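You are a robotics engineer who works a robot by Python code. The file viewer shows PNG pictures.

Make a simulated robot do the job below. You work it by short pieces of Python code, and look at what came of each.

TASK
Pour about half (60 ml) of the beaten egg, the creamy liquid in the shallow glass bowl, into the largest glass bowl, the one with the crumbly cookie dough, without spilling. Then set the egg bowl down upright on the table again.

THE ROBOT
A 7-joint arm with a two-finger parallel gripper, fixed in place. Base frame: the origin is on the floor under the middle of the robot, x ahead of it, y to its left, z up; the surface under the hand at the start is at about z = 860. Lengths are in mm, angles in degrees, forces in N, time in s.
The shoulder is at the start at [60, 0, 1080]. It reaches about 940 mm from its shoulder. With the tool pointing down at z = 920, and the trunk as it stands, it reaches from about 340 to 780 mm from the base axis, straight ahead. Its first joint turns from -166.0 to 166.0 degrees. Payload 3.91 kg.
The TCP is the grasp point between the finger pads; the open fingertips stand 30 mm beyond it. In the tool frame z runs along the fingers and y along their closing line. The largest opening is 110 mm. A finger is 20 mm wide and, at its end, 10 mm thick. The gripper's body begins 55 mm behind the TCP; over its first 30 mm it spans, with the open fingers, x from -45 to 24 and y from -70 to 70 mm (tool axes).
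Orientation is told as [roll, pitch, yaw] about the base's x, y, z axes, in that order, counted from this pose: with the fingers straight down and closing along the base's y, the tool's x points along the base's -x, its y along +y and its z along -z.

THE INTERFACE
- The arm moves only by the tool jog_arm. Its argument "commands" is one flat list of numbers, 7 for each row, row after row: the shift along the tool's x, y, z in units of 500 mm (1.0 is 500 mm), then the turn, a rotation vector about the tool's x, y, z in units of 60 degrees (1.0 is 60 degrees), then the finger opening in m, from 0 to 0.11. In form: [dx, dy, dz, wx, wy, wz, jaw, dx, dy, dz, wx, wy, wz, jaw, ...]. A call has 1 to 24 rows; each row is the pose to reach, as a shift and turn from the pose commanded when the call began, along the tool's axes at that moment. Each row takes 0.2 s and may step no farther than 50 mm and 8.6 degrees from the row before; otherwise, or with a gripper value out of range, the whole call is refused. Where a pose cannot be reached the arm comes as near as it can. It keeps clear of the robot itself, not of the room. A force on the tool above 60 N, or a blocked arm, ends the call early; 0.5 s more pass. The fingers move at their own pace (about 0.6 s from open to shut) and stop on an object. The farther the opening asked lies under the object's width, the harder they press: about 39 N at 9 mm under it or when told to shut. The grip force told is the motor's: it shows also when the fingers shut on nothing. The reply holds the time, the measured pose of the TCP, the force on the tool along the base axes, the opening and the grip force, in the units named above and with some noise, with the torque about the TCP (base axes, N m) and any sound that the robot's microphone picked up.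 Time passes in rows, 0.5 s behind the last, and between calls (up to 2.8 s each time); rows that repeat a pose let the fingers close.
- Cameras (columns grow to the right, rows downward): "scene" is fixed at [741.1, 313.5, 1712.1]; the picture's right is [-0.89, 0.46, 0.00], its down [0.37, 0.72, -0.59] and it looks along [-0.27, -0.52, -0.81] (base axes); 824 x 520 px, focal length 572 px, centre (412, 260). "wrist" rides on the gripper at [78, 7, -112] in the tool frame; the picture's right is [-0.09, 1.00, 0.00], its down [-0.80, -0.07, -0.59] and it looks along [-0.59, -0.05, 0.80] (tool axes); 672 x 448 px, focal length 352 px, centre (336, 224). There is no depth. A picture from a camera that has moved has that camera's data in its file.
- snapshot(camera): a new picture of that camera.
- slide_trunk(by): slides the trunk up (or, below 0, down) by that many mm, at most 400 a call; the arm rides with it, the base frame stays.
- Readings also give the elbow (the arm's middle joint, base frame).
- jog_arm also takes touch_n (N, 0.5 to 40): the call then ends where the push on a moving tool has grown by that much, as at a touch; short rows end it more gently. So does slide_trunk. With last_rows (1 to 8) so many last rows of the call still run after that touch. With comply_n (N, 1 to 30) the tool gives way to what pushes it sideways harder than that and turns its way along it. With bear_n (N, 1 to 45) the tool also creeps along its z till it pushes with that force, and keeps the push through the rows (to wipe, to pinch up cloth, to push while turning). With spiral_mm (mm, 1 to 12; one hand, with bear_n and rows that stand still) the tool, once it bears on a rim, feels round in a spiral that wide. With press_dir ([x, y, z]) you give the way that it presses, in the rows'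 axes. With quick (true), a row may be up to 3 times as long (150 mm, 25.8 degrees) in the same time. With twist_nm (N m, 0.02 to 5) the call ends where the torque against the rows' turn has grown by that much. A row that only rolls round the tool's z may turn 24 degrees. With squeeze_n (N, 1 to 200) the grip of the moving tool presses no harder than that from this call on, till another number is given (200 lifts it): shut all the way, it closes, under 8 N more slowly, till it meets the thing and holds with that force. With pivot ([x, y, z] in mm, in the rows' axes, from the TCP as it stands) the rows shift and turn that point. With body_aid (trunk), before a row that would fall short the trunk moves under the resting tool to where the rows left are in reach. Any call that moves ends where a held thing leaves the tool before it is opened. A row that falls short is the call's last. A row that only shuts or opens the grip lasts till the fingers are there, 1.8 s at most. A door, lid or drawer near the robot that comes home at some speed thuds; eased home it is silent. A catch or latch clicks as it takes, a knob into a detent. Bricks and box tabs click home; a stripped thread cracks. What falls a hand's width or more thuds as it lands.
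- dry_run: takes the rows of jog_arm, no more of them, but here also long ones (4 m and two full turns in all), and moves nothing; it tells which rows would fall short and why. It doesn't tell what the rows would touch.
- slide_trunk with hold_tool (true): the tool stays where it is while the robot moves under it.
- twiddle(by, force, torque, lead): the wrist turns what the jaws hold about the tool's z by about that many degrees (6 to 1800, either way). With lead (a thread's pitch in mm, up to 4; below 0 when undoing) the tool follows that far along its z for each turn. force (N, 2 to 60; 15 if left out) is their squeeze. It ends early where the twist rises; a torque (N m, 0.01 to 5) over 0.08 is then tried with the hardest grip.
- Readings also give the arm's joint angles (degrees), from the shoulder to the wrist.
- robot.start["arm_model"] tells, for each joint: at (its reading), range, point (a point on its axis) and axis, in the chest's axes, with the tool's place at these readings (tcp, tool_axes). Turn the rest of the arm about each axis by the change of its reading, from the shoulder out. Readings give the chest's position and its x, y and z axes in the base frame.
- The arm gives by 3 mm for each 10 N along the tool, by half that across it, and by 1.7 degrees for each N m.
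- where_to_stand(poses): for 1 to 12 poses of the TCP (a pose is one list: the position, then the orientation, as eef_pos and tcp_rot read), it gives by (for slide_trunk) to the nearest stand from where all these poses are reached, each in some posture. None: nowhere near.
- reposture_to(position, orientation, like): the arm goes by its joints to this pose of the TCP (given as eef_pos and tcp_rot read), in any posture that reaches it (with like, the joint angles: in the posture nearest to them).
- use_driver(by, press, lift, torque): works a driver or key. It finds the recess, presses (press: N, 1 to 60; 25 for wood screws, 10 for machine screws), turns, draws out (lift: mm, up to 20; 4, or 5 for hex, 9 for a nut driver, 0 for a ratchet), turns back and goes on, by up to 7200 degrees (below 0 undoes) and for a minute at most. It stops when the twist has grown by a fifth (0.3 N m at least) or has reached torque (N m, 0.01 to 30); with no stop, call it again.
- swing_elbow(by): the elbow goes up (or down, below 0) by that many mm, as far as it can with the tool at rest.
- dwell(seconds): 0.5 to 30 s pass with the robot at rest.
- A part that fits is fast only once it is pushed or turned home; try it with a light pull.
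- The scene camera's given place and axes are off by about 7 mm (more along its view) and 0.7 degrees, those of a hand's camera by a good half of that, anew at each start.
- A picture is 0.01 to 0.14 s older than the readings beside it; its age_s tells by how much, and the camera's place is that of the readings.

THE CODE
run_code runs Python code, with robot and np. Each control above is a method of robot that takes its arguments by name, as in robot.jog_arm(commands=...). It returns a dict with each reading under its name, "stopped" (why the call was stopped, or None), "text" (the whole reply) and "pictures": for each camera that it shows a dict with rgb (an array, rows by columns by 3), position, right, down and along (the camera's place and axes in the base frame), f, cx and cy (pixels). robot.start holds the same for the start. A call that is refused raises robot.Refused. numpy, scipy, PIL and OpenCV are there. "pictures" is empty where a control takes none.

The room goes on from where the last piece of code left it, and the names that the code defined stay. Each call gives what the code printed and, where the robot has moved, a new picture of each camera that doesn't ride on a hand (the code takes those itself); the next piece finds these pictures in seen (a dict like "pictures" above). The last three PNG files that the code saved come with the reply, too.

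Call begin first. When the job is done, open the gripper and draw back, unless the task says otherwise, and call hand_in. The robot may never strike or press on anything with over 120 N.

Request:
begin()

```text
The code runs in /workdir/runs/start0.
t: 0.0
eef_pos: [486.9, -2.6, 1294.4]
tcp_rot: [0.0, -0.1, 0.0]
wrist_force: [0.4, 0.1, 0.5]
torque: [-0.02, -0.01, -0.03]
grip_width: 110.0
gripper_force: 0.0
joint angles: [4.3, 6.0, 4.5, 82.9, -0.5, 91.1, 0.2]
elbow: [137.6, -2.7, 1455.6]
trunk travel left (down, up): [-525.0, 85.0]
chest position: [0.1, -1.1, 1079.5]
chest axes: [[1.0, 0.0, 0.0], [0.0, 1.0, -0.0001], [0.0, 0.0001, 1.0]]
at 0 s; pictures: scene
```

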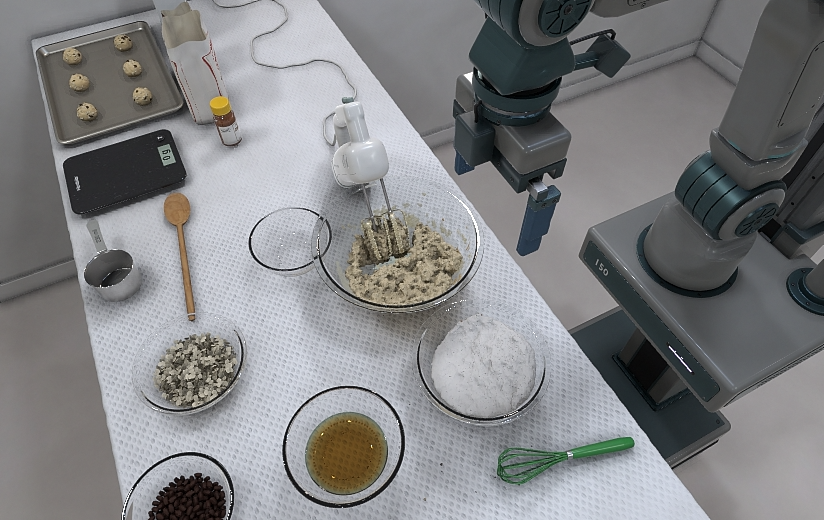

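```python
from PIL import Image
import numpy as np
print(robot.start.keys())
print(robot.start['arm_model'])
def save(p,name,scale=1,crop=None):
    im=Image.fromarray(np.asarray(p['rgb']).astype(np.uint8))
    if crop: im=im.crop(crop)
    if scale!=1: im=im.resize((int(im.width*scale),int(im.height*scale)),Image.LANCZOS)
    im.save(name)
r=robot.snapshot(camera='wrist')
print(r.keys())
w=r['pictures']['wrist']
print({k:v for k,v in w.items() if k!='rgb'})
save(w,'w.png',2)
s=robot.snapshot(camera='scene')['pictures']['scene']
print({k:v for k,v in s.items() if k!='rgb'})
save(s,'s.png',2)
```

```text
dict_keys(['stopped', 'text', 't', 'eef_pos', 'tcp_rot', 'wrist_force', 'torque', 'grip_width', 'gripper_force', 'joint angles', 'elbow', 'trunk travel left (down, up)', 'chest position', 'chest axes', 'pictures', 'arm_model'])
{'at': [4.3, 6.01, 4.48, 82.88, -0.47, 91.12, 0.15], 'range': [[-164.0, 164.0], [-84.0, 118.0], [-147.0, 147.0], [2.0, 147.0], [-164.0, 164.0], [-115.0, 115.0], [-172.0, 172.0]], 'point': [[60.0, -0.1, -159.9], [60.0, -0.1, 0.1], [71.9, -1.0, 113.4], [137.2, -3.0, 374.0], [248.5, -3.0, 414.0], [486.4, -2.3, 418.7], [486.4, -2.3, 348.7]], 'axis': [[0.0, 0.0001, -1.0], [0.0749, 0.9972, 0.0001], [0.1045, -0.0079, 0.9945], [-0.0028, 1.0, 0.0083], [0.9998, 0.0026, 0.0196], [-0.0026, 1.0, 0.0001], [0.0001, 0.0001, -1.0]], 'slides': [False, False, False, False, False, False, False], 'tcp': [486.5, -2.3, 213.7], 'tool_axes': [[-1.0, 0.0001, -0.0001], [0.0001, 1.0, 0.0001], [0.0001, 0.0001, -1.0]]}
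dict_keys(['stopped', 'text', 'taken', 'pictures'])
{'position': array([ 408. ,    4.7, 1404.3]), 'right': array([ 8.740e-02,  9.962e-01, -3.000e-04]), 'down': array([ 0.8019, -0.0703,  0.5933]), 'along': array([ 0.591 , -0.0521, -0.805 ]), 'f': 351.5, 'cx': 336.0, 'cy': 224.0, 'age_s': 0.138}
{'position': array([ 741.1,  313.5, 1712.1]), 'right': array([-0.8902,  0.4556,  0.    ]), 'down': array([ 0.368 ,  0.719 , -0.5895]), 'along': array([-0.2686, -0.5248, -0.8077]), 'f': 572.4, 'cx': 412.0, 'cy': 260.0, 'age_s': 0.122}
at 0 s; pictures: w.png, s.png
```

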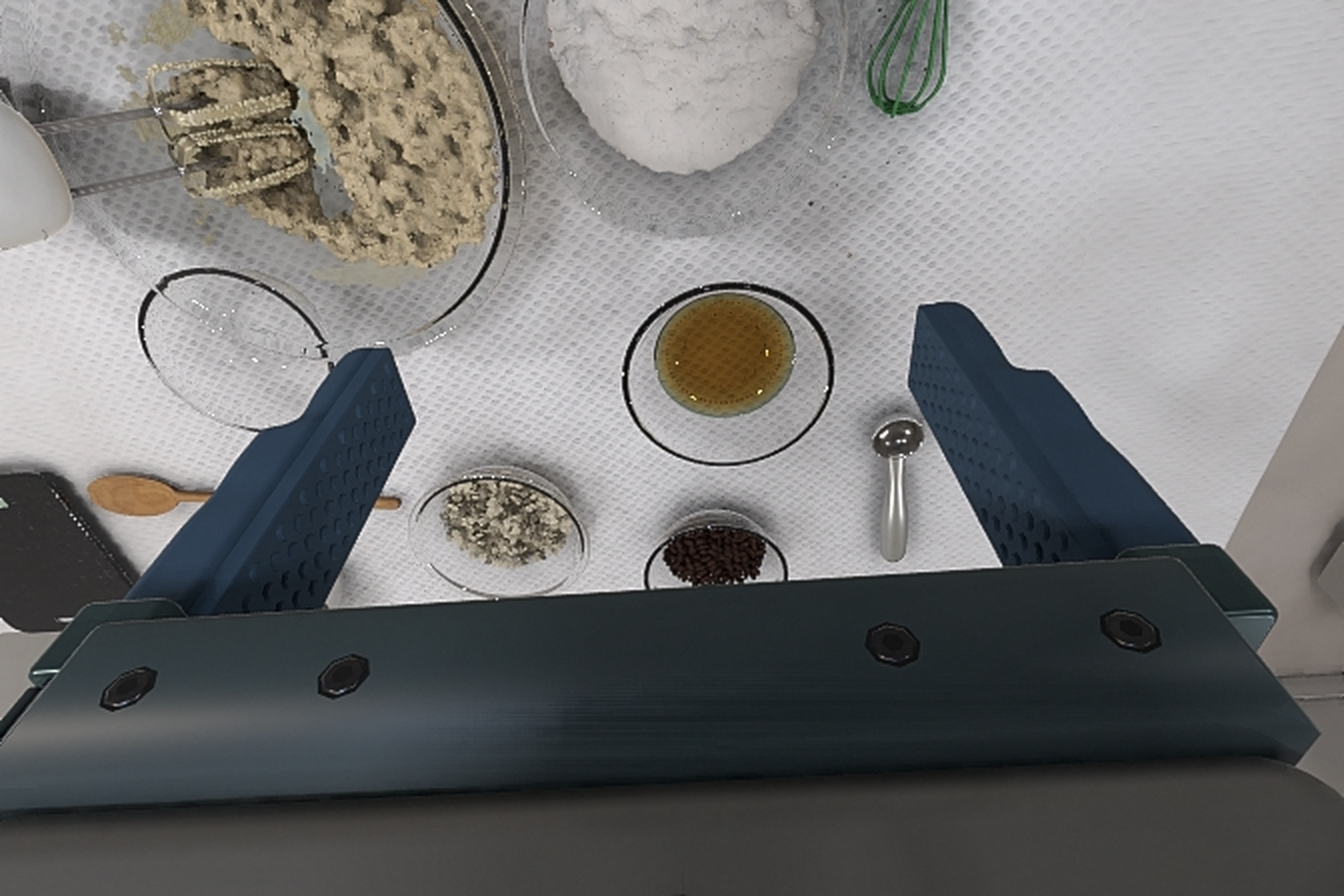

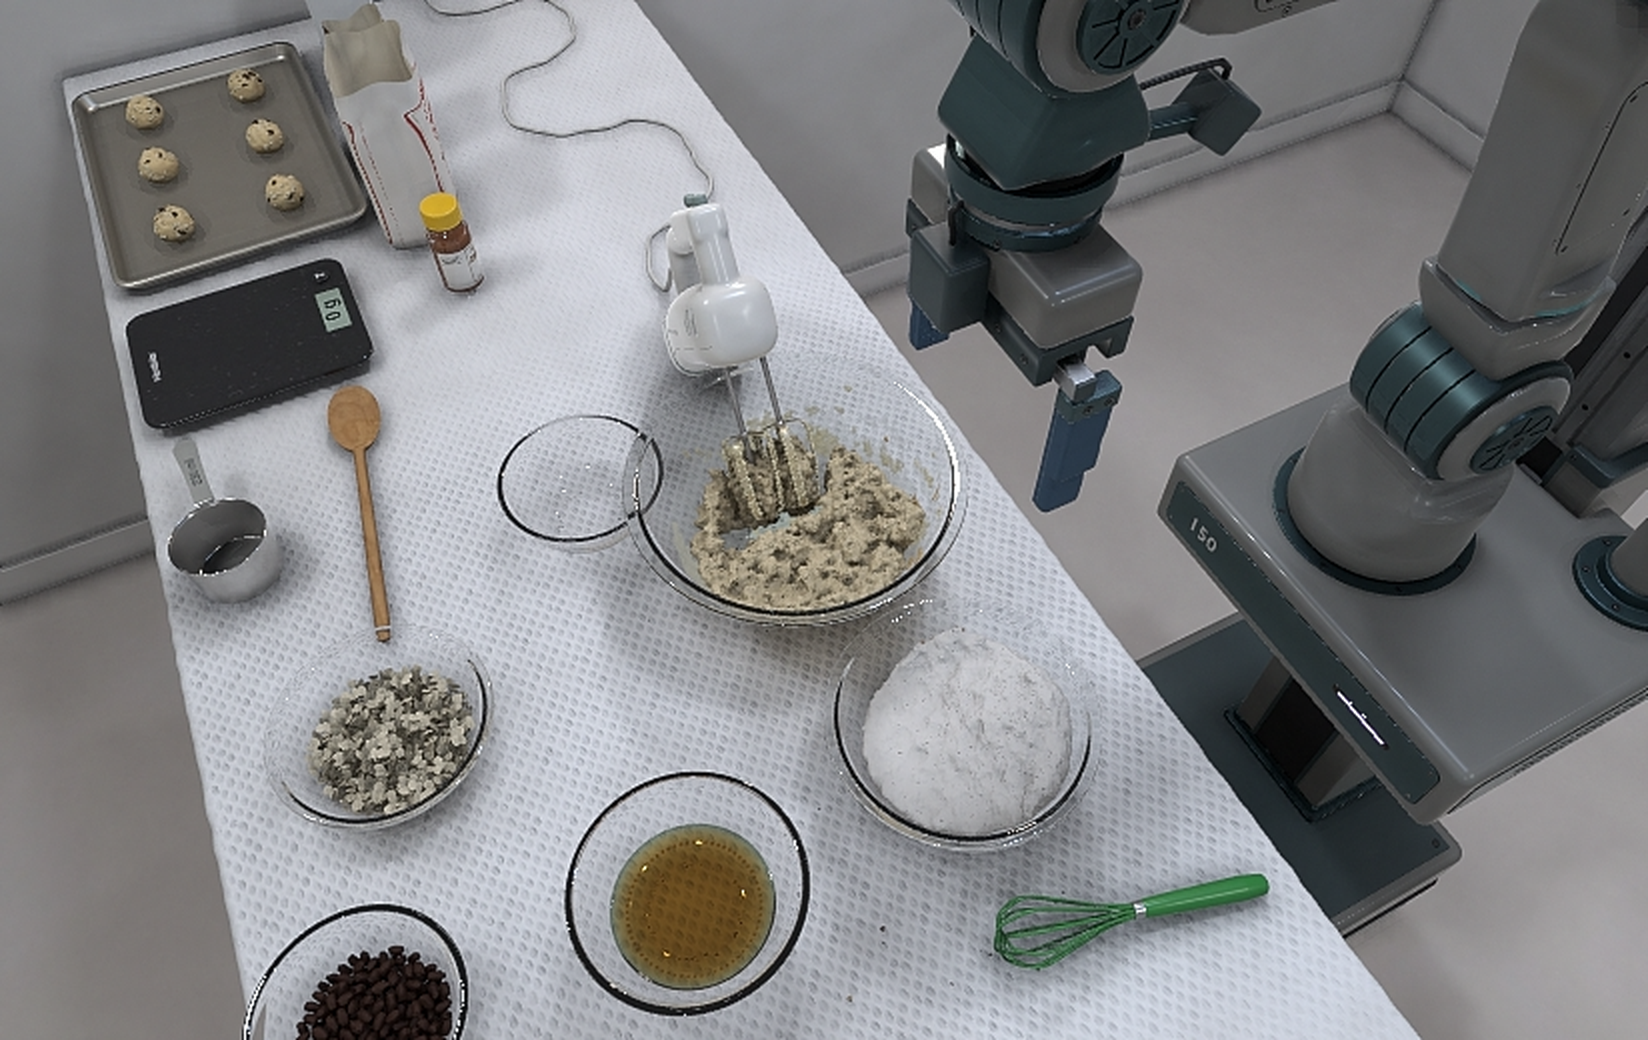

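```python
from scipy.spatial.transform import Rotation as Rot
from scipy.optimize import least_squares
import cv2
R0=np.diag([-1.,1,-1])
def Rof(rpy): return Rot.from_euler('xyz',rpy,degrees=True).as_matrix()@R0
def rpyof(R): return Rot.from_matrix(R@R0.T).as_euler('xyz',degrees=True)
def ray(p,u,v):
    d=np.array(p['along'])+np.array(p['right'])*(u-p['cx'])/p['f']+np.array(p['down'])*(v-p['cy'])/p['f']
    return np.array(p['position'],float),d/np.linalg.norm(d)
def onz(p,u,v,z):
    o,d=ray(p,u,v); return o+d*(z-o[2])/d[2]
def proj(p,X):
    X=np.atleast_2d(X)-np.array(p['position'])
    zc=X@np.array(p['along'])
    return np.stack([p['cx']+p['f']*(X@np.array(p['right']))/zc,p['cy']+p['f']*(X@np.array(p['down']))/zc],1)
def tri(obs):
    A=np.zeros((3,3));b=np.zeros(3)
    for p,u,v in obs:
        o,d=ray(p,u,v);M=np.eye(3)-np.outer(d,d);A+=M;b+=M@o
    X=np.linalg.solve(A,b)
    return X,[np.round(proj(p,X)[0]-[u,v],1) for p,u,v in obs]
w0,s0=w,s
print('speck',tri([(s0,883/2,929/2),(w0,811/2,203/2)]))
print('speck2',tri([(s0,850/2,998/2),(w0,849/2,255/2)]))
print('spoon end',tri([(s0,384/2,638/2),(w0,400/2,504/2)]))
print('liq',tri([(s0,693/2,906/2),(w0,725/2,355/2)]))
def fitcirc(obs,x0):
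    def res(x):
        out=[]
        for p,pts in obs:
            for u,v in pts:
                X=onz(p,u,v,x[2]); out.append(np.hypot(X[0]-x[0],X[1]-x[1])-x[3])
        return np.array(out)
    r=least_squares(res,x0); return r.x.round(1),np.round(r.fun,1)
h=lambda L:[(a/2,b/2) for a,b in L]
print('egg rim',fitcirc([(s0,h([(568,900),(808,885),(693,773),(685,1012),(610,803),(770,975)])),(w0,h([(625,378),(831,372),(728,285),(725,464)]))],[650,50,920,80]))
print('liq',fitcirc([(s0,h([(611,908),(776,902),(695,824),(692,988)])),(w0,h([(654,356),(796,354),(726,293),(724,417)]))],[650,50,890,50]))
print('big rim',fitcirc([(s0,h([(624,490),(967,490),(800,627),(680,594),(925,575)])),(w0,h([(525,170),(490,285),(420,345),(150,280),(480,30)]))],[500,-200,980,130]))
print('flour rim',fitcirc([(s0,h([(826,720),(1100,725),(970,852),(960,597)])),(w0,h([(518,50),(855,60),(690,238),(570,190),(810,170)]))],[500,-0,950,100]))
save(s0,'a.png',5,(260,360,430,520))
save(w0,'b.png',5,(290,120,440,250))
```

```text
speck (array([587.5421861 , 101.72305721, 843.54009372]), [array([-2.5, -1.2]), array([ 2.1, -1.9])])
speck2 (array([632.39364919, 133.88271858, 844.72737263]), [array([-2.6, -1.3]), array([ 2.1, -1.8])])
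spoon end (array([ 851.94748297, -308.32211444,  858.44606031]), [array([-1.7, -2.7]), array([ 2.4, -1.5])])
liq (array([706.98977275,  27.62742854, 862.39655618]), [array([-2.1, -1.5]), array([ 1.7, -1.4])])
egg rim (array([706.4,  28.7, 908.5,  84.6]), array([-3.5,  2.9, -1.8,  1.3, -1.2,  3.5,  3.9, -5.5, -3. ,  3.4]))
liq (array([706.3,  27.8, 870.3,  60.5]), array([-3.8,  3.6, -3.2,  1.9,  4.3, -3.2, -2.4,  2.8]))
big rim (array([ 489. , -240.5,  948.4,  148.2]), array([-6.4,  1.4,  5.1,  1.6,  2.8, -1.7, -1.7,  2.7,  2.9, -6.7]))
flour rim (array([472. ,   8.9, 924.8, 104.6]), array([-5.2,  2.9,  3.2, -0.6, -2.5, -4.4,  4.2,  4.4, -2.1]))
at 0 s; pictures: a.png, b.png
```

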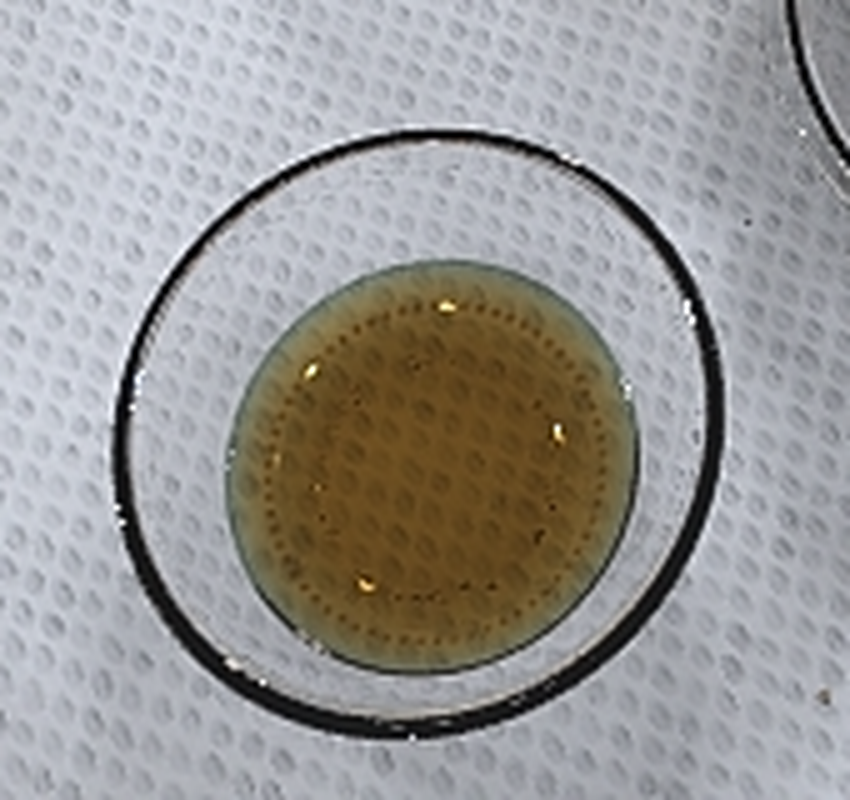

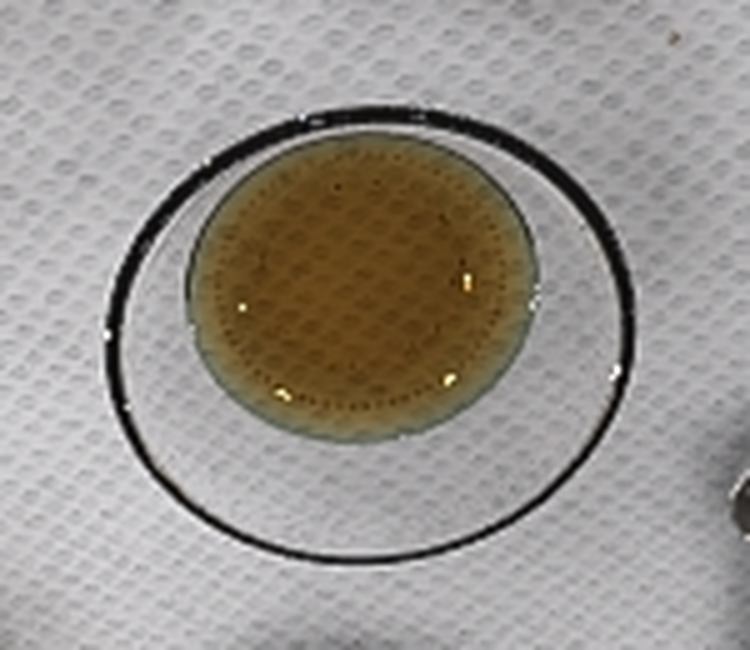

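```python
state={'P':np.array(robot.start['eef_pos'],float),'R':Rof(robot.start['tcp_rot']),'jaw':0.11}
last={}
def upd(r):
    global last
    last=r
    state['P']=np.array(r['eef_pos'],float); state['R']=Rof(r['tcp_rot'])
    return r
def brief(r):
    print('t',r['t'],'pos',r['eef_pos'],'rot',r['tcp_rot'],'F',r['wrist_force'],'T',r['torque'],'w',r['grip_width'],'gf',r['gripper_force'],'q',r['joint angles'],'stop',r['stopped'])
def rows_for(poses,jaw,P=None,R=None):
    P=state['P'] if P is None else P; R=state['R'] if R is None else R
    out=[]
    for Pi,Ri in poses:
        d=R.T@(np.array(Pi)-P)/500; wv=np.degrees(Rot.from_matrix(R.T@Ri).as_rotvec())/60
        out+= [float(x) for x in d]+[float(x) for x in wv]+[float(jaw)]
    return out
def interp(P0,Ra,P1,Rb,s):
    rv=Rot.from_matrix(Ra.T@Rb).as_rotvec()
    return P0+(P1-P0)*s, Ra@Rot.from_rotvec(rv*s).as_matrix()
def goto(P,R=None,jaw=None,step=25,astep=5,verbose=True,**kw):
    P=np.array(P,float)
    R=state['R'] if R is None else (Rof(R) if np.ndim(R)==1 else R)
    if jaw is not None: state['jaw']=jaw
    while True:
        P0,Ra=state['P'].copy(),state['R'].copy()
        dist=np.linalg.norm(P-P0); ang=np.degrees(np.linalg.norm(Rot.from_matrix(Ra.T@R).as_rotvec()))
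        n=int(np.ceil(max(dist/step,ang/astep,1)*1.57))+1
        frac=1.0
        if n>24: frac=1/np.ceil(n/24); n=int(np.ceil(n*frac))
        ss=frac*(1-np.cos(np.pi*np.arange(1,n+1)/n))/2
        r=upd(robot.jog_arm(commands=rows_for([interp(P0,Ra,P,R,s) for s in ss],state['jaw']),**kw))
        if r['stopped'] or frac==1.0: break
    if verbose: brief(r)
    return r
views=[]
def snap(name=None,scale=2,crop=None):
    p=robot.snapshot(camera='wrist')['pictures']['wrist']
    p=dict(p); p['P']=state['P'].copy(); p['R']=state['R'].copy()
    views.append(p)
    if name: save(p,name,scale,crop)
    return p
w0=dict(w0); w0['P']=state['P'].copy(); w0['R']=state['R'].copy(); views.append(w0)
r=goto([620,28,1180],[0,0,0]); print(r['text']); snap('v1.png')
r=goto([660,28,1060],[0,0,0]); snap('v2.png')
```

```text
t 3.1 pos [619.8, 28.6, 1180.2] rot [0.0, -0.1, 0.0] F [0.0, 0.1, -0.6] T [-0.03, -0.01, -0.02] w 110.0 gf 0.2 q [0.5, 27.6, 5.3, 70.9, -2.5, 81.5, 4.6] stop None
t: 3.1
eef_pos: [619.8, 28.6, 1180.2]
tcp_rot: [0.0, -0.1, 0.0]
wrist_force: [0.0, 0.1, -0.6]
torque: [-0.03, -0.01, -0.02]
grip_width: 110.0
gripper_force: 0.2
joint angles: [0.5, 27.6, 5.3, 70.9, -2.5, 81.5, 4.6]
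elbow: [271.9, 3.9, 1397.5]
joints allow a turn about the tool's z of: [180.0, -190.0]
trunk travel left (down, up): [-525.0, 85.0]
chest position: [0.3, -1.1, 1079.5]
chest axes: [[1.0, 0.0, -0.0002], [0.0, 1.0, -0.0001], [0.0002, 0.0001, 1.0]]
t 5.4 pos [659.6, 28.1, 1059.7] rot [0.0, -0.1, 0.0] F [-0.8, -0.2, 0.8] T [0.0, 0.02, -0.01] w 110.0 gf 0.0 q [0.2, 37.4, 4.7, 74.4, -3.1, 68.3, 4.7] stop None
at 5 s; pictures: scene, v1.png, v2.png
```

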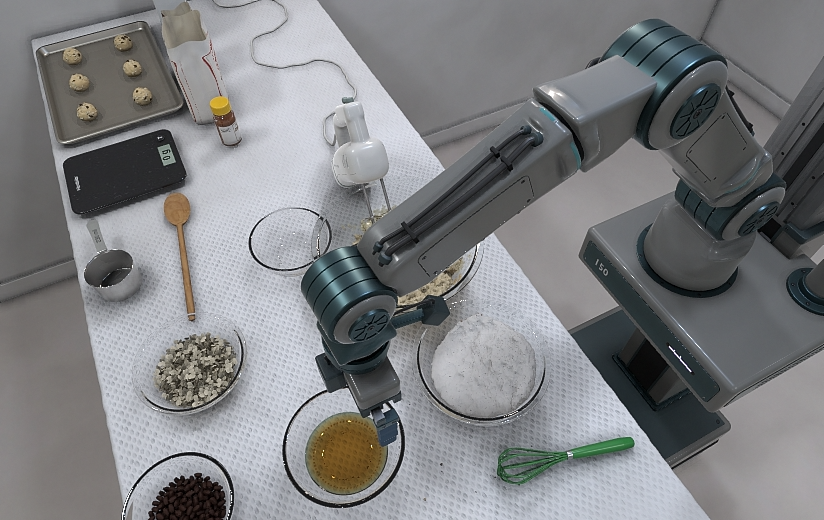

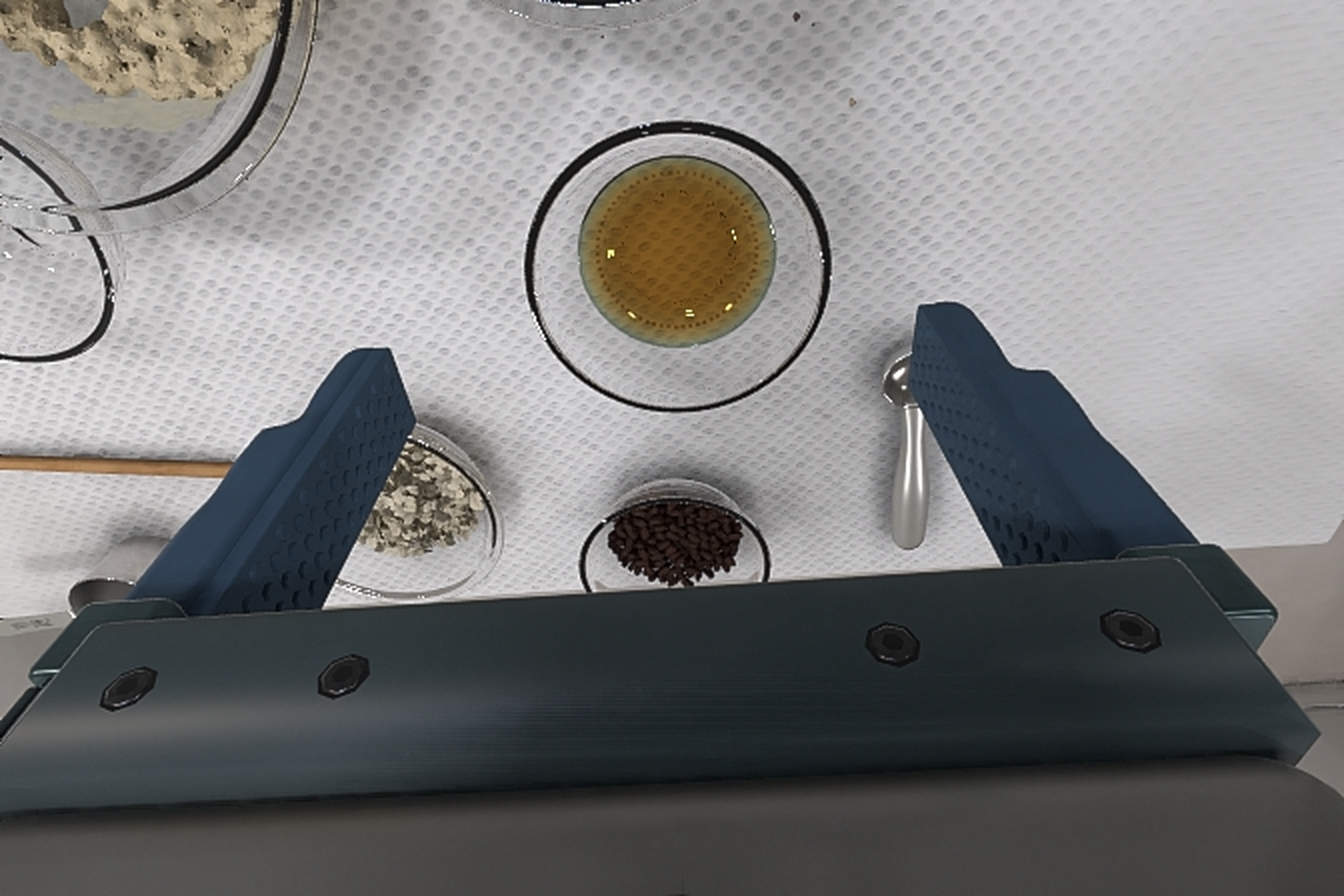

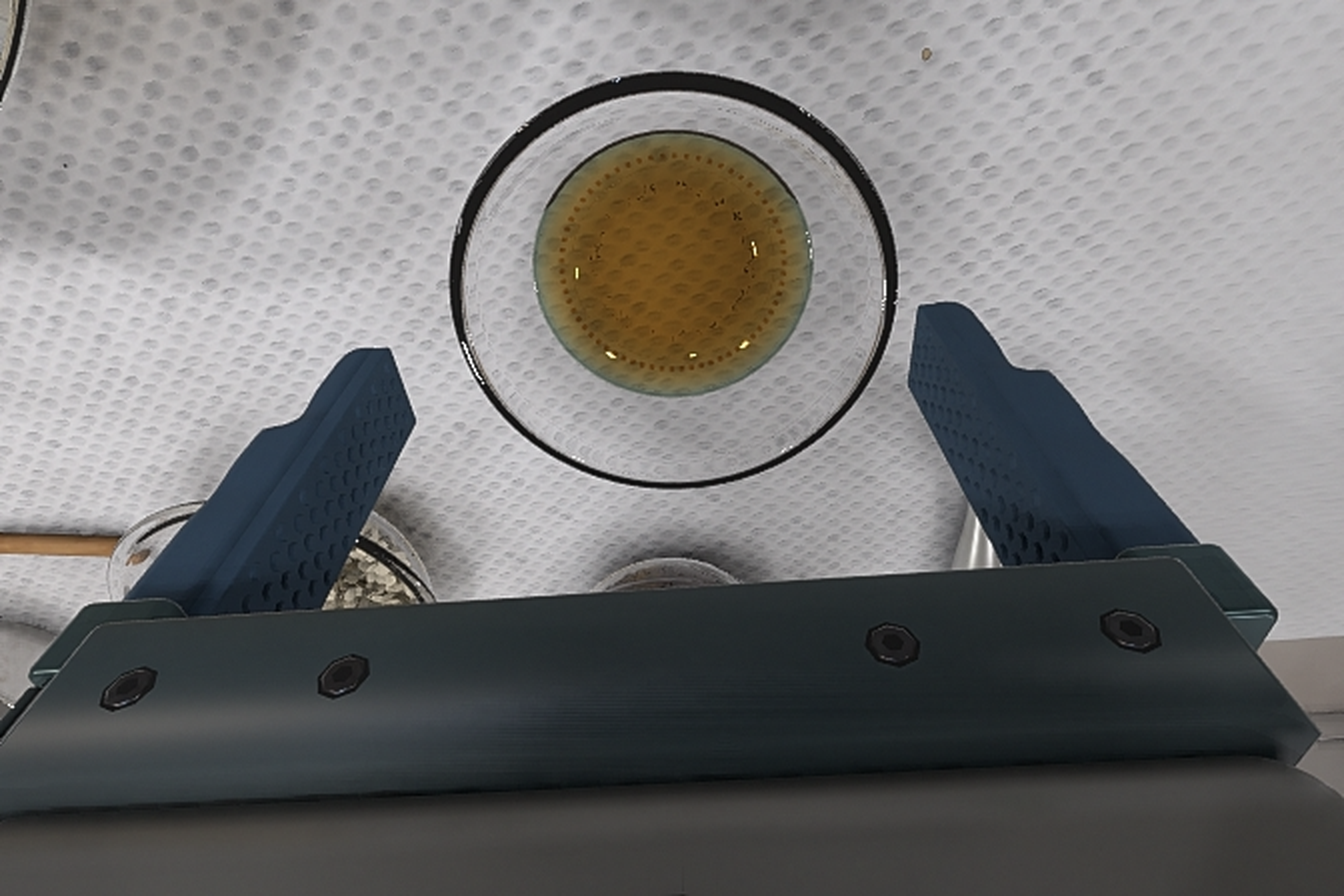

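```python
r=goto([690,70,1070],[0,0,-90]); snap('v3.png')
r=goto([600,-30,1150],[0,0,-90]); snap('v4.png')
r=goto([690,-10,1080],[0,0,0]); snap()
r=goto([690,-20,1070],[0,0,90]); snap('v6.png')
```

```text
t 12.1 pos [690.6, 70.9, 1069.0] rot [-0.1, 0.0, -89.6] F [0.1, -0.1, -0.4] T [0.01, 0.0, 0.03] w 110.0 gf 0.0 q [-13.7, 43.8, -14.3, 62.3, 10.1, 75.0, 90.5] stop None
t 14.8 pos [599.5, -28.8, 1150.4] rot [-0.1, -0.1, -90.2] F [-0.8, 0.1, 0.9] T [0.01, 0.0, 0.03] w 110.0 gf 0.0 q [-8.8, 25.3, -17.2, 80.5, 7.4, 75.4, 81.4] stop None
t 21.6 pos [689.4, -9.8, 1080.2] rot [0.0, 0.2, -0.2] F [0.2, -0.3, -0.4] T [0.01, -0.03, 0.01] w 110.0 gf 0.0 q [1.9, 41.8, 1.9, 62.9, -1.3, 75.5, 0.1] stop None
t 28.4 pos [688.9, -19.5, 1071.7] rot [-0.3, 0.1, 89.9] F [0.5, 0.3, -0.1] T [-0.01, 0.03, 0.01] w 110.0 gf 0.1 q [12.5, 43.2, 20.2, 64.1, -14.2, 74.7, -83.7] stop None
at 28 s; pictures: scene, v3.png, v4.png, v6.png
```

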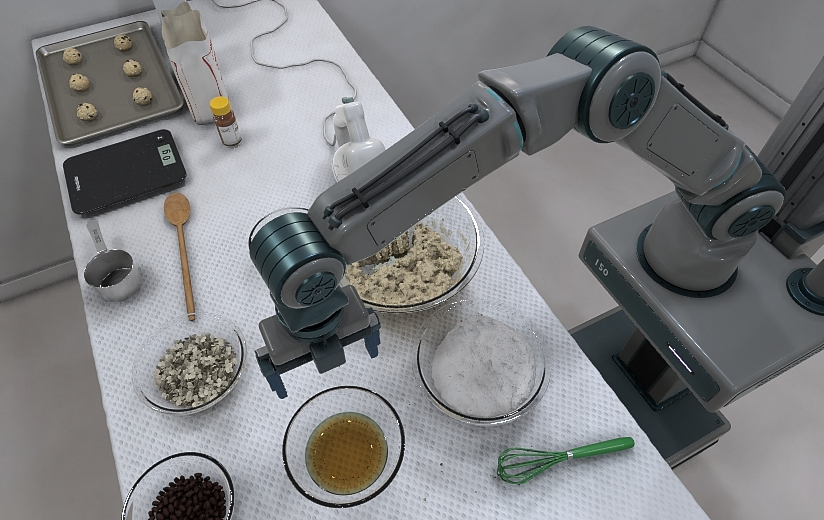

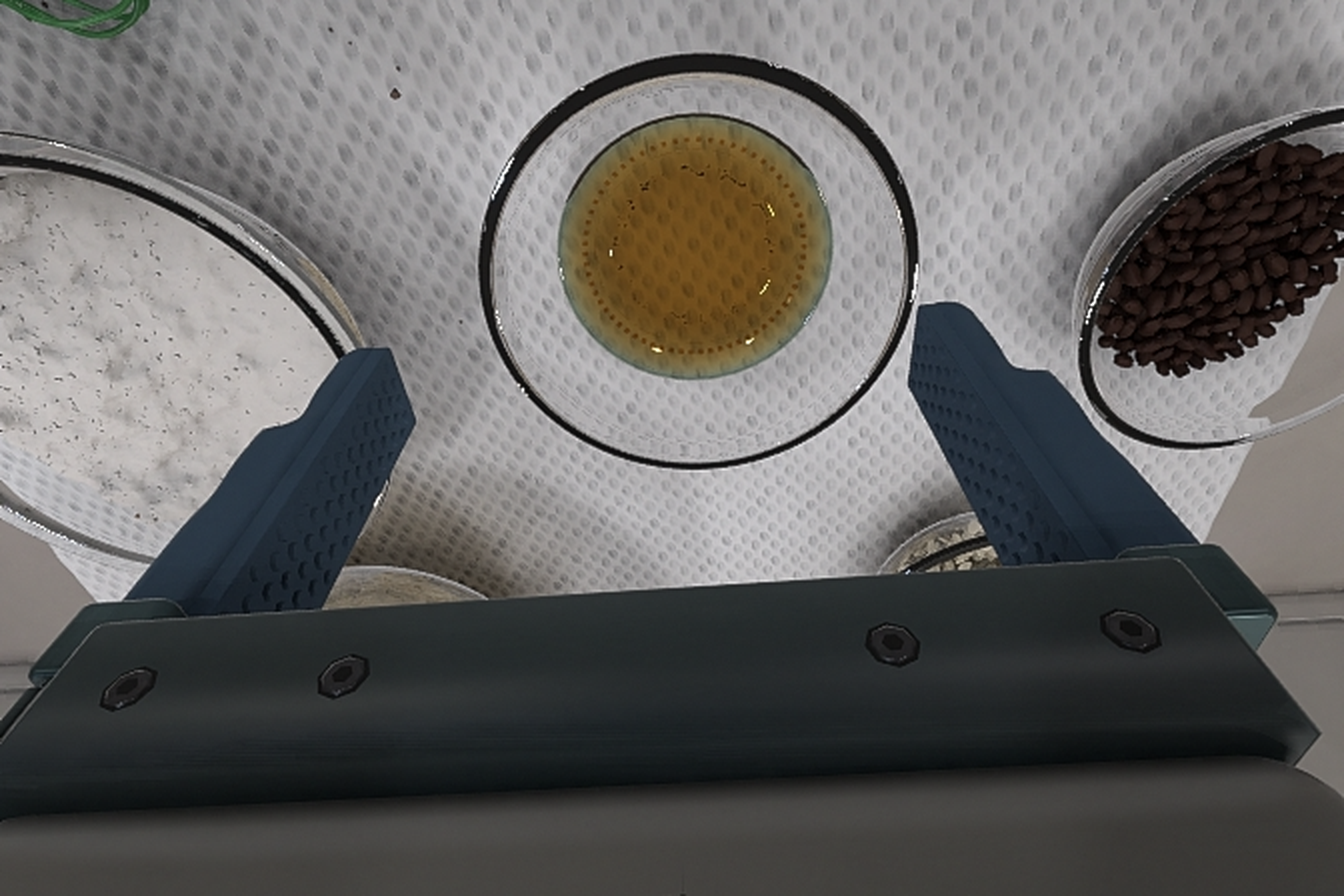

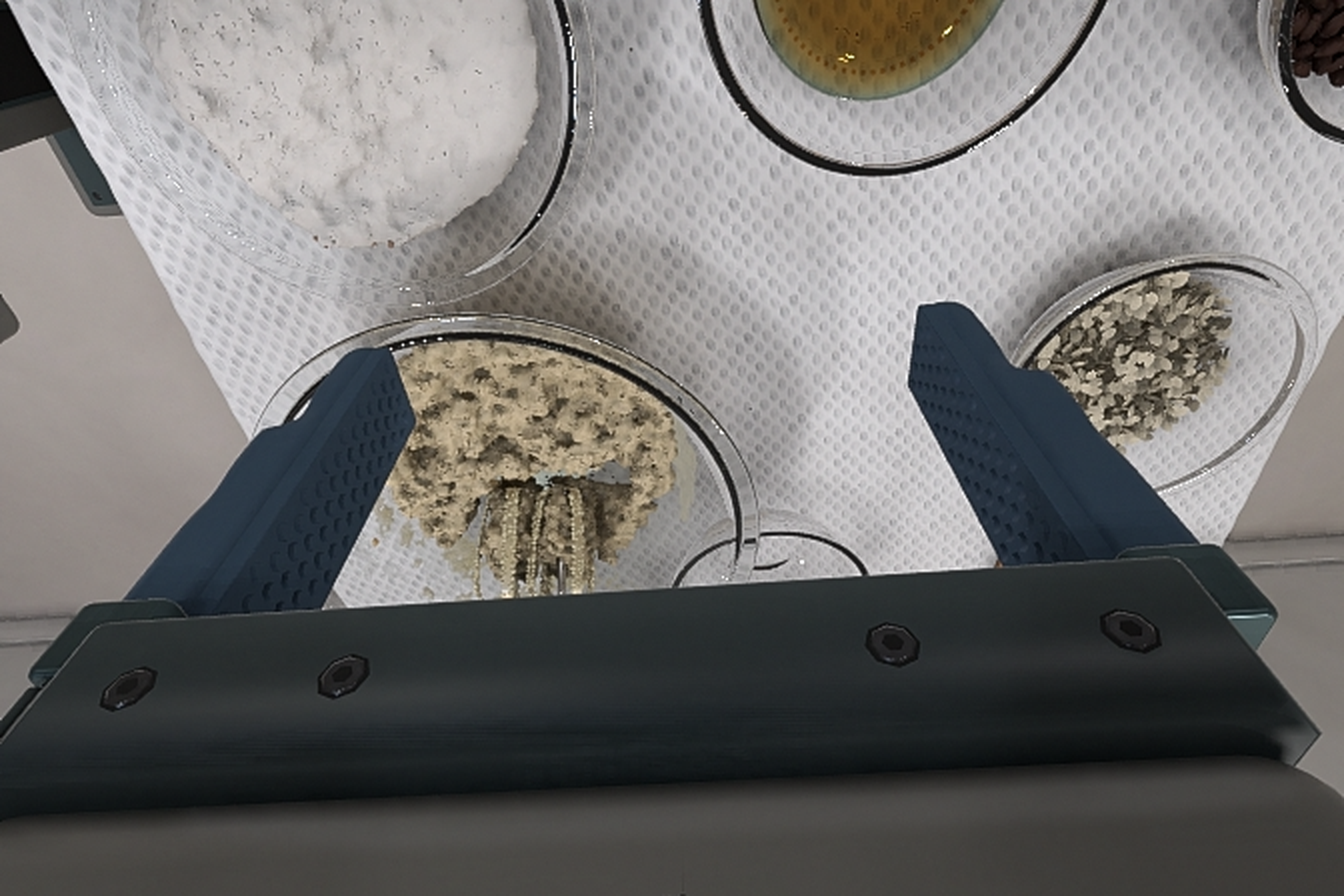

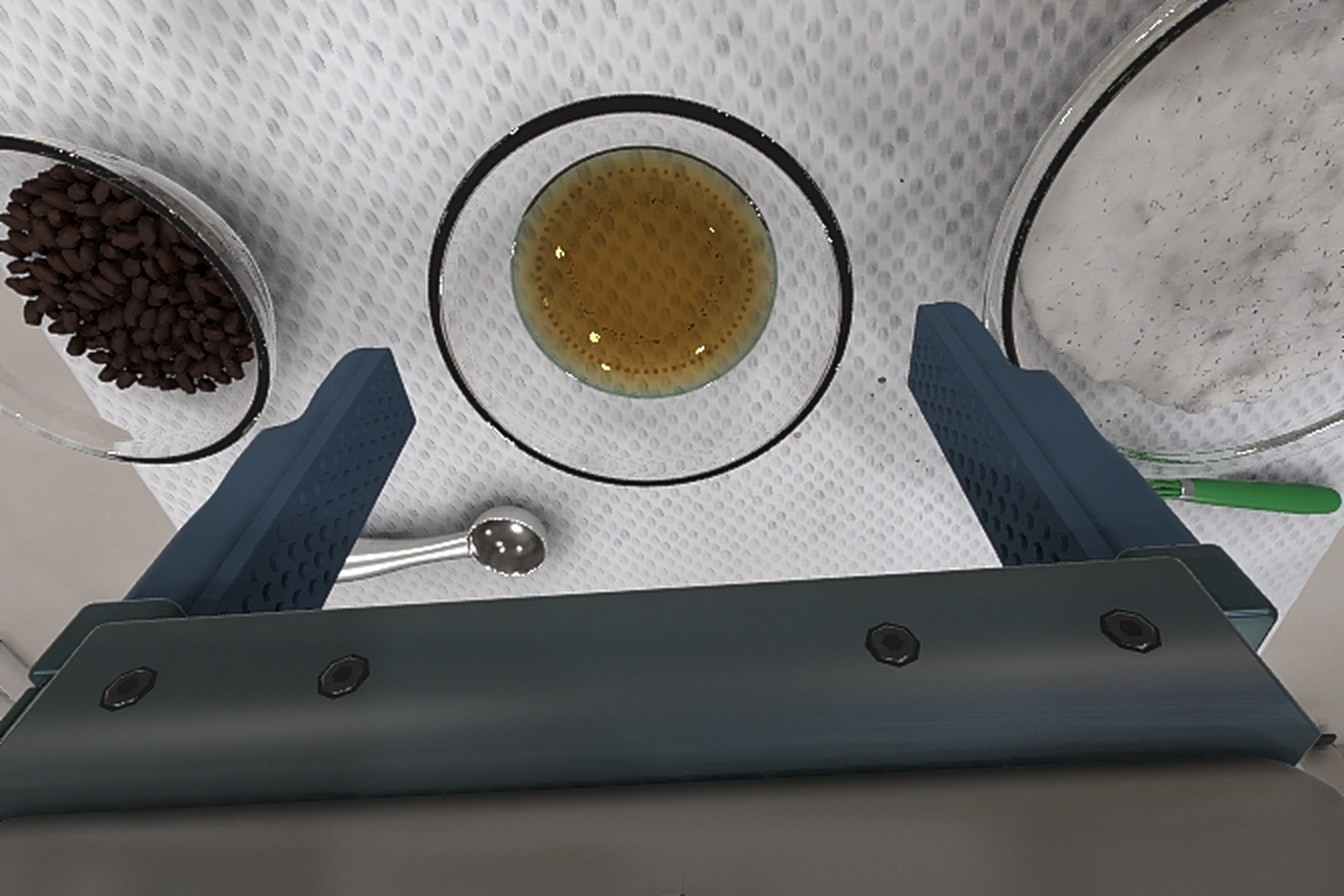

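```python
from scipy.ndimage import map_coordinates, gaussian_filter
def circ(c,n=90):
    a=np.linspace(0,2*np.pi,n,endpoint=False)
    return np.stack([c[0]+c[3]*np.cos(a),c[1]+c[3]*np.sin(a),np.full(n,c[2])],1)
def samp(img,pts): return map_coordinates(img,[pts[:,1]-0.5,pts[:,0]-0.5],order=1,mode='nearest')
def rim_pts(p,c,W=12):
    g=np.asarray(p['rgb']).astype(float).mean(2)
    uv=proj(p,circ(c)); cen=uv.mean(0); out=[]
    for q in uv:
        n=(q-cen)/np.linalg.norm(q-cen)
        ts=np.arange(-W,W,0.1); pts=q+ts[:,None]*n
        if pts.min()<1 or pts[:,0].max()>g.shape[1]-1 or pts[:,1].max()>g.shape[0]-1: continue
        v=samp(g,pts); bg=np.median(v[-25:])
        if bg<110 or v.min()>75: continue
        th=(bg+v.min())/2
        i=np.where(v<th)[0][-1]
        if i>len(v)-10: continue
        out.append(pts[i])
    return np.array(out)
def liq_pts(p,c,W=10):
    im=np.asarray(p['rgb']).astype(float); g=im[...,2]
    uv=proj(p,circ(c)); cen=uv.mean(0); out=[]
    for q in uv:
        n=(q-cen)/np.linalg.norm(q-cen)
        ts=np.arange(-W,W,0.1); pts=q+ts[:,None]*n
        if pts.min()<1 or pts[:,0].max()>g.shape[1]-1 or pts[:,1].max()>g.shape[0]-1: continue
        v=samp(g,pts); d=v[10:]-v[:-10]
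        i=np.argmax(d)+5
        if d.max()>35: out.append(pts[i])
    return np.array(out)
def ellfilter(pts,tol=0.8):
    keep=np.ones(len(pts),bool)
    for it in range(6):
        (cx,cy),(a,b),an=cv2.fitEllipse(pts[keep].astype(np.float32))
        t=np.radians(an); d=pts-[cx,cy]
        x=d[:,0]*np.cos(t)+d[:,1]*np.sin(t); y=-d[:,0]*np.sin(t)+d[:,1]*np.cos(t)
        e=(np.hypot(x/(a/2),y/(b/2))-1)*(a+b)/4
        keep=np.abs(e)<max(tol,2.0*np.median(np.abs(e)))
    return pts[keep]
print(fitcirc([(views[2],h([(451,280),(897,275),(675,71),(678,489)])),(views[3],h([(479,265),(919,262),(700,53),(698,469)])),(views[6],h([(429,295),(853,290),(640,94),(642,486)])),(views[1],h([(525,270),(832,265),(680,120),(680,412)]))],[700,30,920,80]))
print(fitcirc([(views[2],h([(533,265),(813,258),(672,130),(674,396)])),(views[3],h([(558,248),(833,243),(695,113),(695,380)])),(views[6],h([(511,272),(777,270),(643,146),(645,398)])),(views[1],h([(578,252),(777,250),(678,156),(678,348)]))],[700,30,920,80]))
for v in views: print(v['R'].T@(v['position']-v['P']), v['R'].T@v['along'])
```

```text
(array([701.7,  27.5, 924.1,  84.8]), array([ 2.2, -3.1, -0.5,  1.3,  4.9, -3.9,  3.4, -3.3,  4.3, -5. , -2.5,
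        3.3,  3.6, -4.1,  1.2, -1.7]))
(array([701.8,  27.3, 886.1,  59.6]), array([ 2.8, -2.8, -0.6,  0.3,  5. , -4.3,  3.8, -3.2,  4.5, -5.2, -2.9,
        3.2,  3.7, -4. ,  0.6, -1. ]))
[  78.70806824    7.3        -110.03753902] [-0.58959411 -0.0521      0.80603026]
[  78.20614914    5.7        -111.13666468] [-0.59069551 -0.0526      0.80523218]
[  77.80475349    6.7        -111.93596533] [-0.59099603 -0.0528      0.80493271]
[  77.94783412    7.55096867 -110.8133477 ] [-0.5936211  -0.05494436  0.80289712]
[  77.5287151     5.93545828 -110.74600972] [-0.59399224 -0.05262107  0.802731  ]
[  78.81268678    6.12629394 -111.82557366] [-0.59319512 -0.05263948  0.80333426]
[  79.00710495    6.27770375 -111.69667767] [-0.59439743 -0.05046374  0.80253903]
at 28 s; pictures: none, as the robot has not moved
```

```python
rimc=[701.7,27.5,924,84.8]; liqc=[701.8,27.3,886,59.6]
data=[]
for i,p in enumerate(views):
    a=rim_pts(p,rimc); b=liq_pts(p,liqc)
    a=ellfilter(a) if len(a)>20 else None; b=ellfilter(b) if len(b)>20 else None
    data.append((p,'w',a,b)); print(i,None if a is None else len(a),None if b is None else len(b))
a=ellfilter(rim_pts(s0,rimc,W=14)); b=ellfilter(liq_pts(s0,liqc,W=12)); data.append((s0,'s',a,b)); print(len(a),len(b))
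def corr(p,x):
    # x: rotvec deg (cam frame), translation (cam frame), k1, fscale
    C=np.stack([p['right'],p['down'],p['along']],1)
    U,_,Vt=np.linalg.svd(C); C=U@Vt
    C2=C@Rot.from_rotvec(np.radians(x[:3])).as_matrix()
    q=dict(p); q['right'],q['down'],q['along']=C2.T; q['position']=np.array(p['position'])+C@x[3:6]; q['k1']=x[6]; q['f']=p['f']*(1+x[7])
    return q
def rays(q,uv):
    uv=np.atleast_2d(uv); xy=(uv-[q['cx'],q['cy']])/q['f']; xy=xy*(1+q.get('k1',0)*(xy**2).sum(1,keepdims=True))
    return q['along']+xy[:,:1]*q['right']+xy[:,1:]*q['down']
def onZ(q,uv,z):
    d=rays(q,uv); return q['position']+d*((z-q['position'][2])/d[:,2:3])
def projq(q,X):
    X=np.atleast_2d(X)-q['position']; zc=X@q['along']; xy=np.stack([X@q['right']/zc,X@q['down']/zc],1)
    u=xy.copy()
    for _ in range(10): u=xy/(1+q.get('k1',0)*(u**2).sum(1,keepdims=True))
    return u*q['f']+[q['cx'],q['cy']]
pts_obs={'sp1':[(7,883,929),(0,811,203),(1,796,17),(3,395,94),(6,882,380)],
 'sp2':[(7,850,998),(0,849,255),(1,852,102),(2,926,54),(6,797,435)],
 'sp3':[(1,603,36),(3,461,321),(4,631,50),(6,902,181)]}
def res(x,usek=True):
    out=[]; xw=x[:8].copy(); xs=x[8:16].copy(); rc=x[16:20]; lc=np.r_[rc[:2],x[20:22]]
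    qs=[]
    for j,(p,k,a,b) in enumerate(data):
        q=corr(p,xw if k=='w' else xs)
        if k=='w':
            e=x[31+6*j:37+6*j]; q=corr(q,np.r_[e,xw[6],0]); out.append(e[:3]/0.1); out.append(e[3:]/0.4)
        qs.append(q)
        for pts,c in((a,rc),(b,lc)):
            if pts is None: continue
            X=onZ(q,pts,c[2]); dist=np.linalg.norm(X-q['position'],axis=1)
            out.append((np.hypot(X[:,0]-c[0],X[:,1]-c[1])-c[3])/dist*q['f']/1.0)
    for m,(k,L) in enumerate(pts_obs.items()):
        X=x[22+3*m:25+3*m]
        for j,u,v in L: out.append((projq(qs[j],X)[0]-[u/2,v/2])/0.5)
    out+= [xw[:3]/0.5,xw[3:6]/3,xs[:3]/0.7,xs[3:6]/7,[xw[6]/(0.1 if usek else 1e-5),xs[6]/(0.1 if usek else 1e-5),xw[7]/(0.02 if usek else 1e-5),xs[7]/(0.02 if usek else 1e-5)]]
    return np.concatenate([np.ravel(o) for o in out])
x0=np.r_[np.zeros(16),rimc,liqc[2:],587,101,860,632,133,860,600,-20,860,np.zeros(6*7)]
for usek in (False,True):
    sol=least_squares(res,x0,args=(usek,),loss='soft_l1'); x=sol.x
    print(usek,sol.cost,'w',x[:8].round(3),'s',x[8:16].round(3),'rim',x[16:20].round(1),'liq',x[20:22].round(1),x[22:31].round(1))
```

```text
0 90 54
1 89 84
2 85 89
3 78 86
4 37 34
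5 62 84
6 88 86
89 86
False 57.59781913762535 w [ 0.109  0.355  0.064  3.092  1.92   0.931 -0.    -0.   ] s [ 0.044 -0.086 -0.021  0.067 -6.471  7.853 -0.     0.   ] rim [701.8  29.8 927.3  83.6] liq [889.3  59. ] [5.860e+02 1.013e+02 8.676e+02 6.292e+02 1.326e+02 8.678e+02 5.861e+02
 3.000e-01 8.672e+02]
True 56.521984310879006 w [ 1.900e-02  3.330e-01  6.500e-02  3.151e+00  1.706e+00  1.714e+00
  2.000e-03 -6.000e-03] s [ 2.900e-02 -5.200e-02 -3.200e-02 -5.000e-02 -7.757e+00  1.861e+00
 -7.000e-03  2.000e-03] rim [702.   29.8 927.1  84. ] liq [888.8  59.3] [5.855e+02 1.017e+02 8.670e+02 6.289e+02 1.331e+02 8.673e+02 5.856e+02
 2.000e-01 8.665e+02]
at 28 s; pictures: none, as the robot has not moved
```

```python
sol=least_squares(res,x0,args=(False,),loss='soft_l1'); XW=sol.x[:8].copy(); XS=sol.x[8:16].copy(); RIM=sol.x[16:20].copy(); LIQ=np.r_[RIM[:2],sol.x[20:22]]
r=goto([620,-20,1180],[0,0,0])
r=goto([500,-170,1230],[0,0,-60]); snap('v7.png')
for k in range(4):
    r=robot.dwell(seconds=5); print(r['wrist_force'],r['torque'])
print(r['text'])
r=goto([450,-220,1250],[0,0,0]); snap('v8.png')
```

```text
t 35.2 pos [621.0, -20.1, 1180.8] rot [-0.1, 0.1, -0.5] F [0.0, -0.4, -0.6] T [-0.02, 0.02, -0.04] w 110.0 gf 0.0 q [3.9, 27.7, 2.8, 70.5, -1.3, 82.0, -0.8] stop None
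t 39.5 pos [501.0, -170.0, 1229.7] rot [-0.2, -0.1, -59.5] F [0.1, 0.6, -1.0] T [-0.04, -0.01, 0.01] w 110.0 gf 0.0 q [11.6, 12.9, -11.7, 84.7, 2.4, 82.8, 36.3] stop None
[-1.0, -0.3, 0.7] [0.03, 0.01, 0.02]
[-0.3, -0.3, -0.1] [-0.05, -0.03, -0.03]
[0.3, -0.1, 1.0] [0.02, -0.01, -0.03]
[0.4, 0.0, -0.2] [-0.03, 0.08, 0.0]
t: 59.5
eef_pos: [501.1, -169.7, 1229.7]
tcp_rot: [-0.2, -0.1, -59.5]
wrist_force: [0.4, 0.0, -0.2]
mean force: [-0.22, 0.1, -0.14]
torque: [-0.03, 0.08, 0.0]
grip_width: 110.0
gripper_force: 0.0
joint angles: [11.6, 12.9, -11.7, 84.7, 2.4, 82.7, 36.2]
elbow: [177.0, -33.0, 1443.6]
trunk travel left (down, up): [-525.0, 85.0]
chest position: [0.1, -1.2, 1079.5]
chest axes: [[1.0, 0.0, 0.0], [0.0, 1.0, 0.0], [0.0, 0.0, 1.0]]
t 64.0 pos [450.4, -220.6, 1249.7] rot [0.5, 0.3, -0.5] F [0.7, 0.1, 0.2] T [-0.02, -0.01, -0.01] w 110.0 gf 0.0 q [21.8, 9.0, -9.2, 86.4, 1.7, 85.1, -30.5] stop None
at 64 s; pictures: scene, v7.png, v8.png
```

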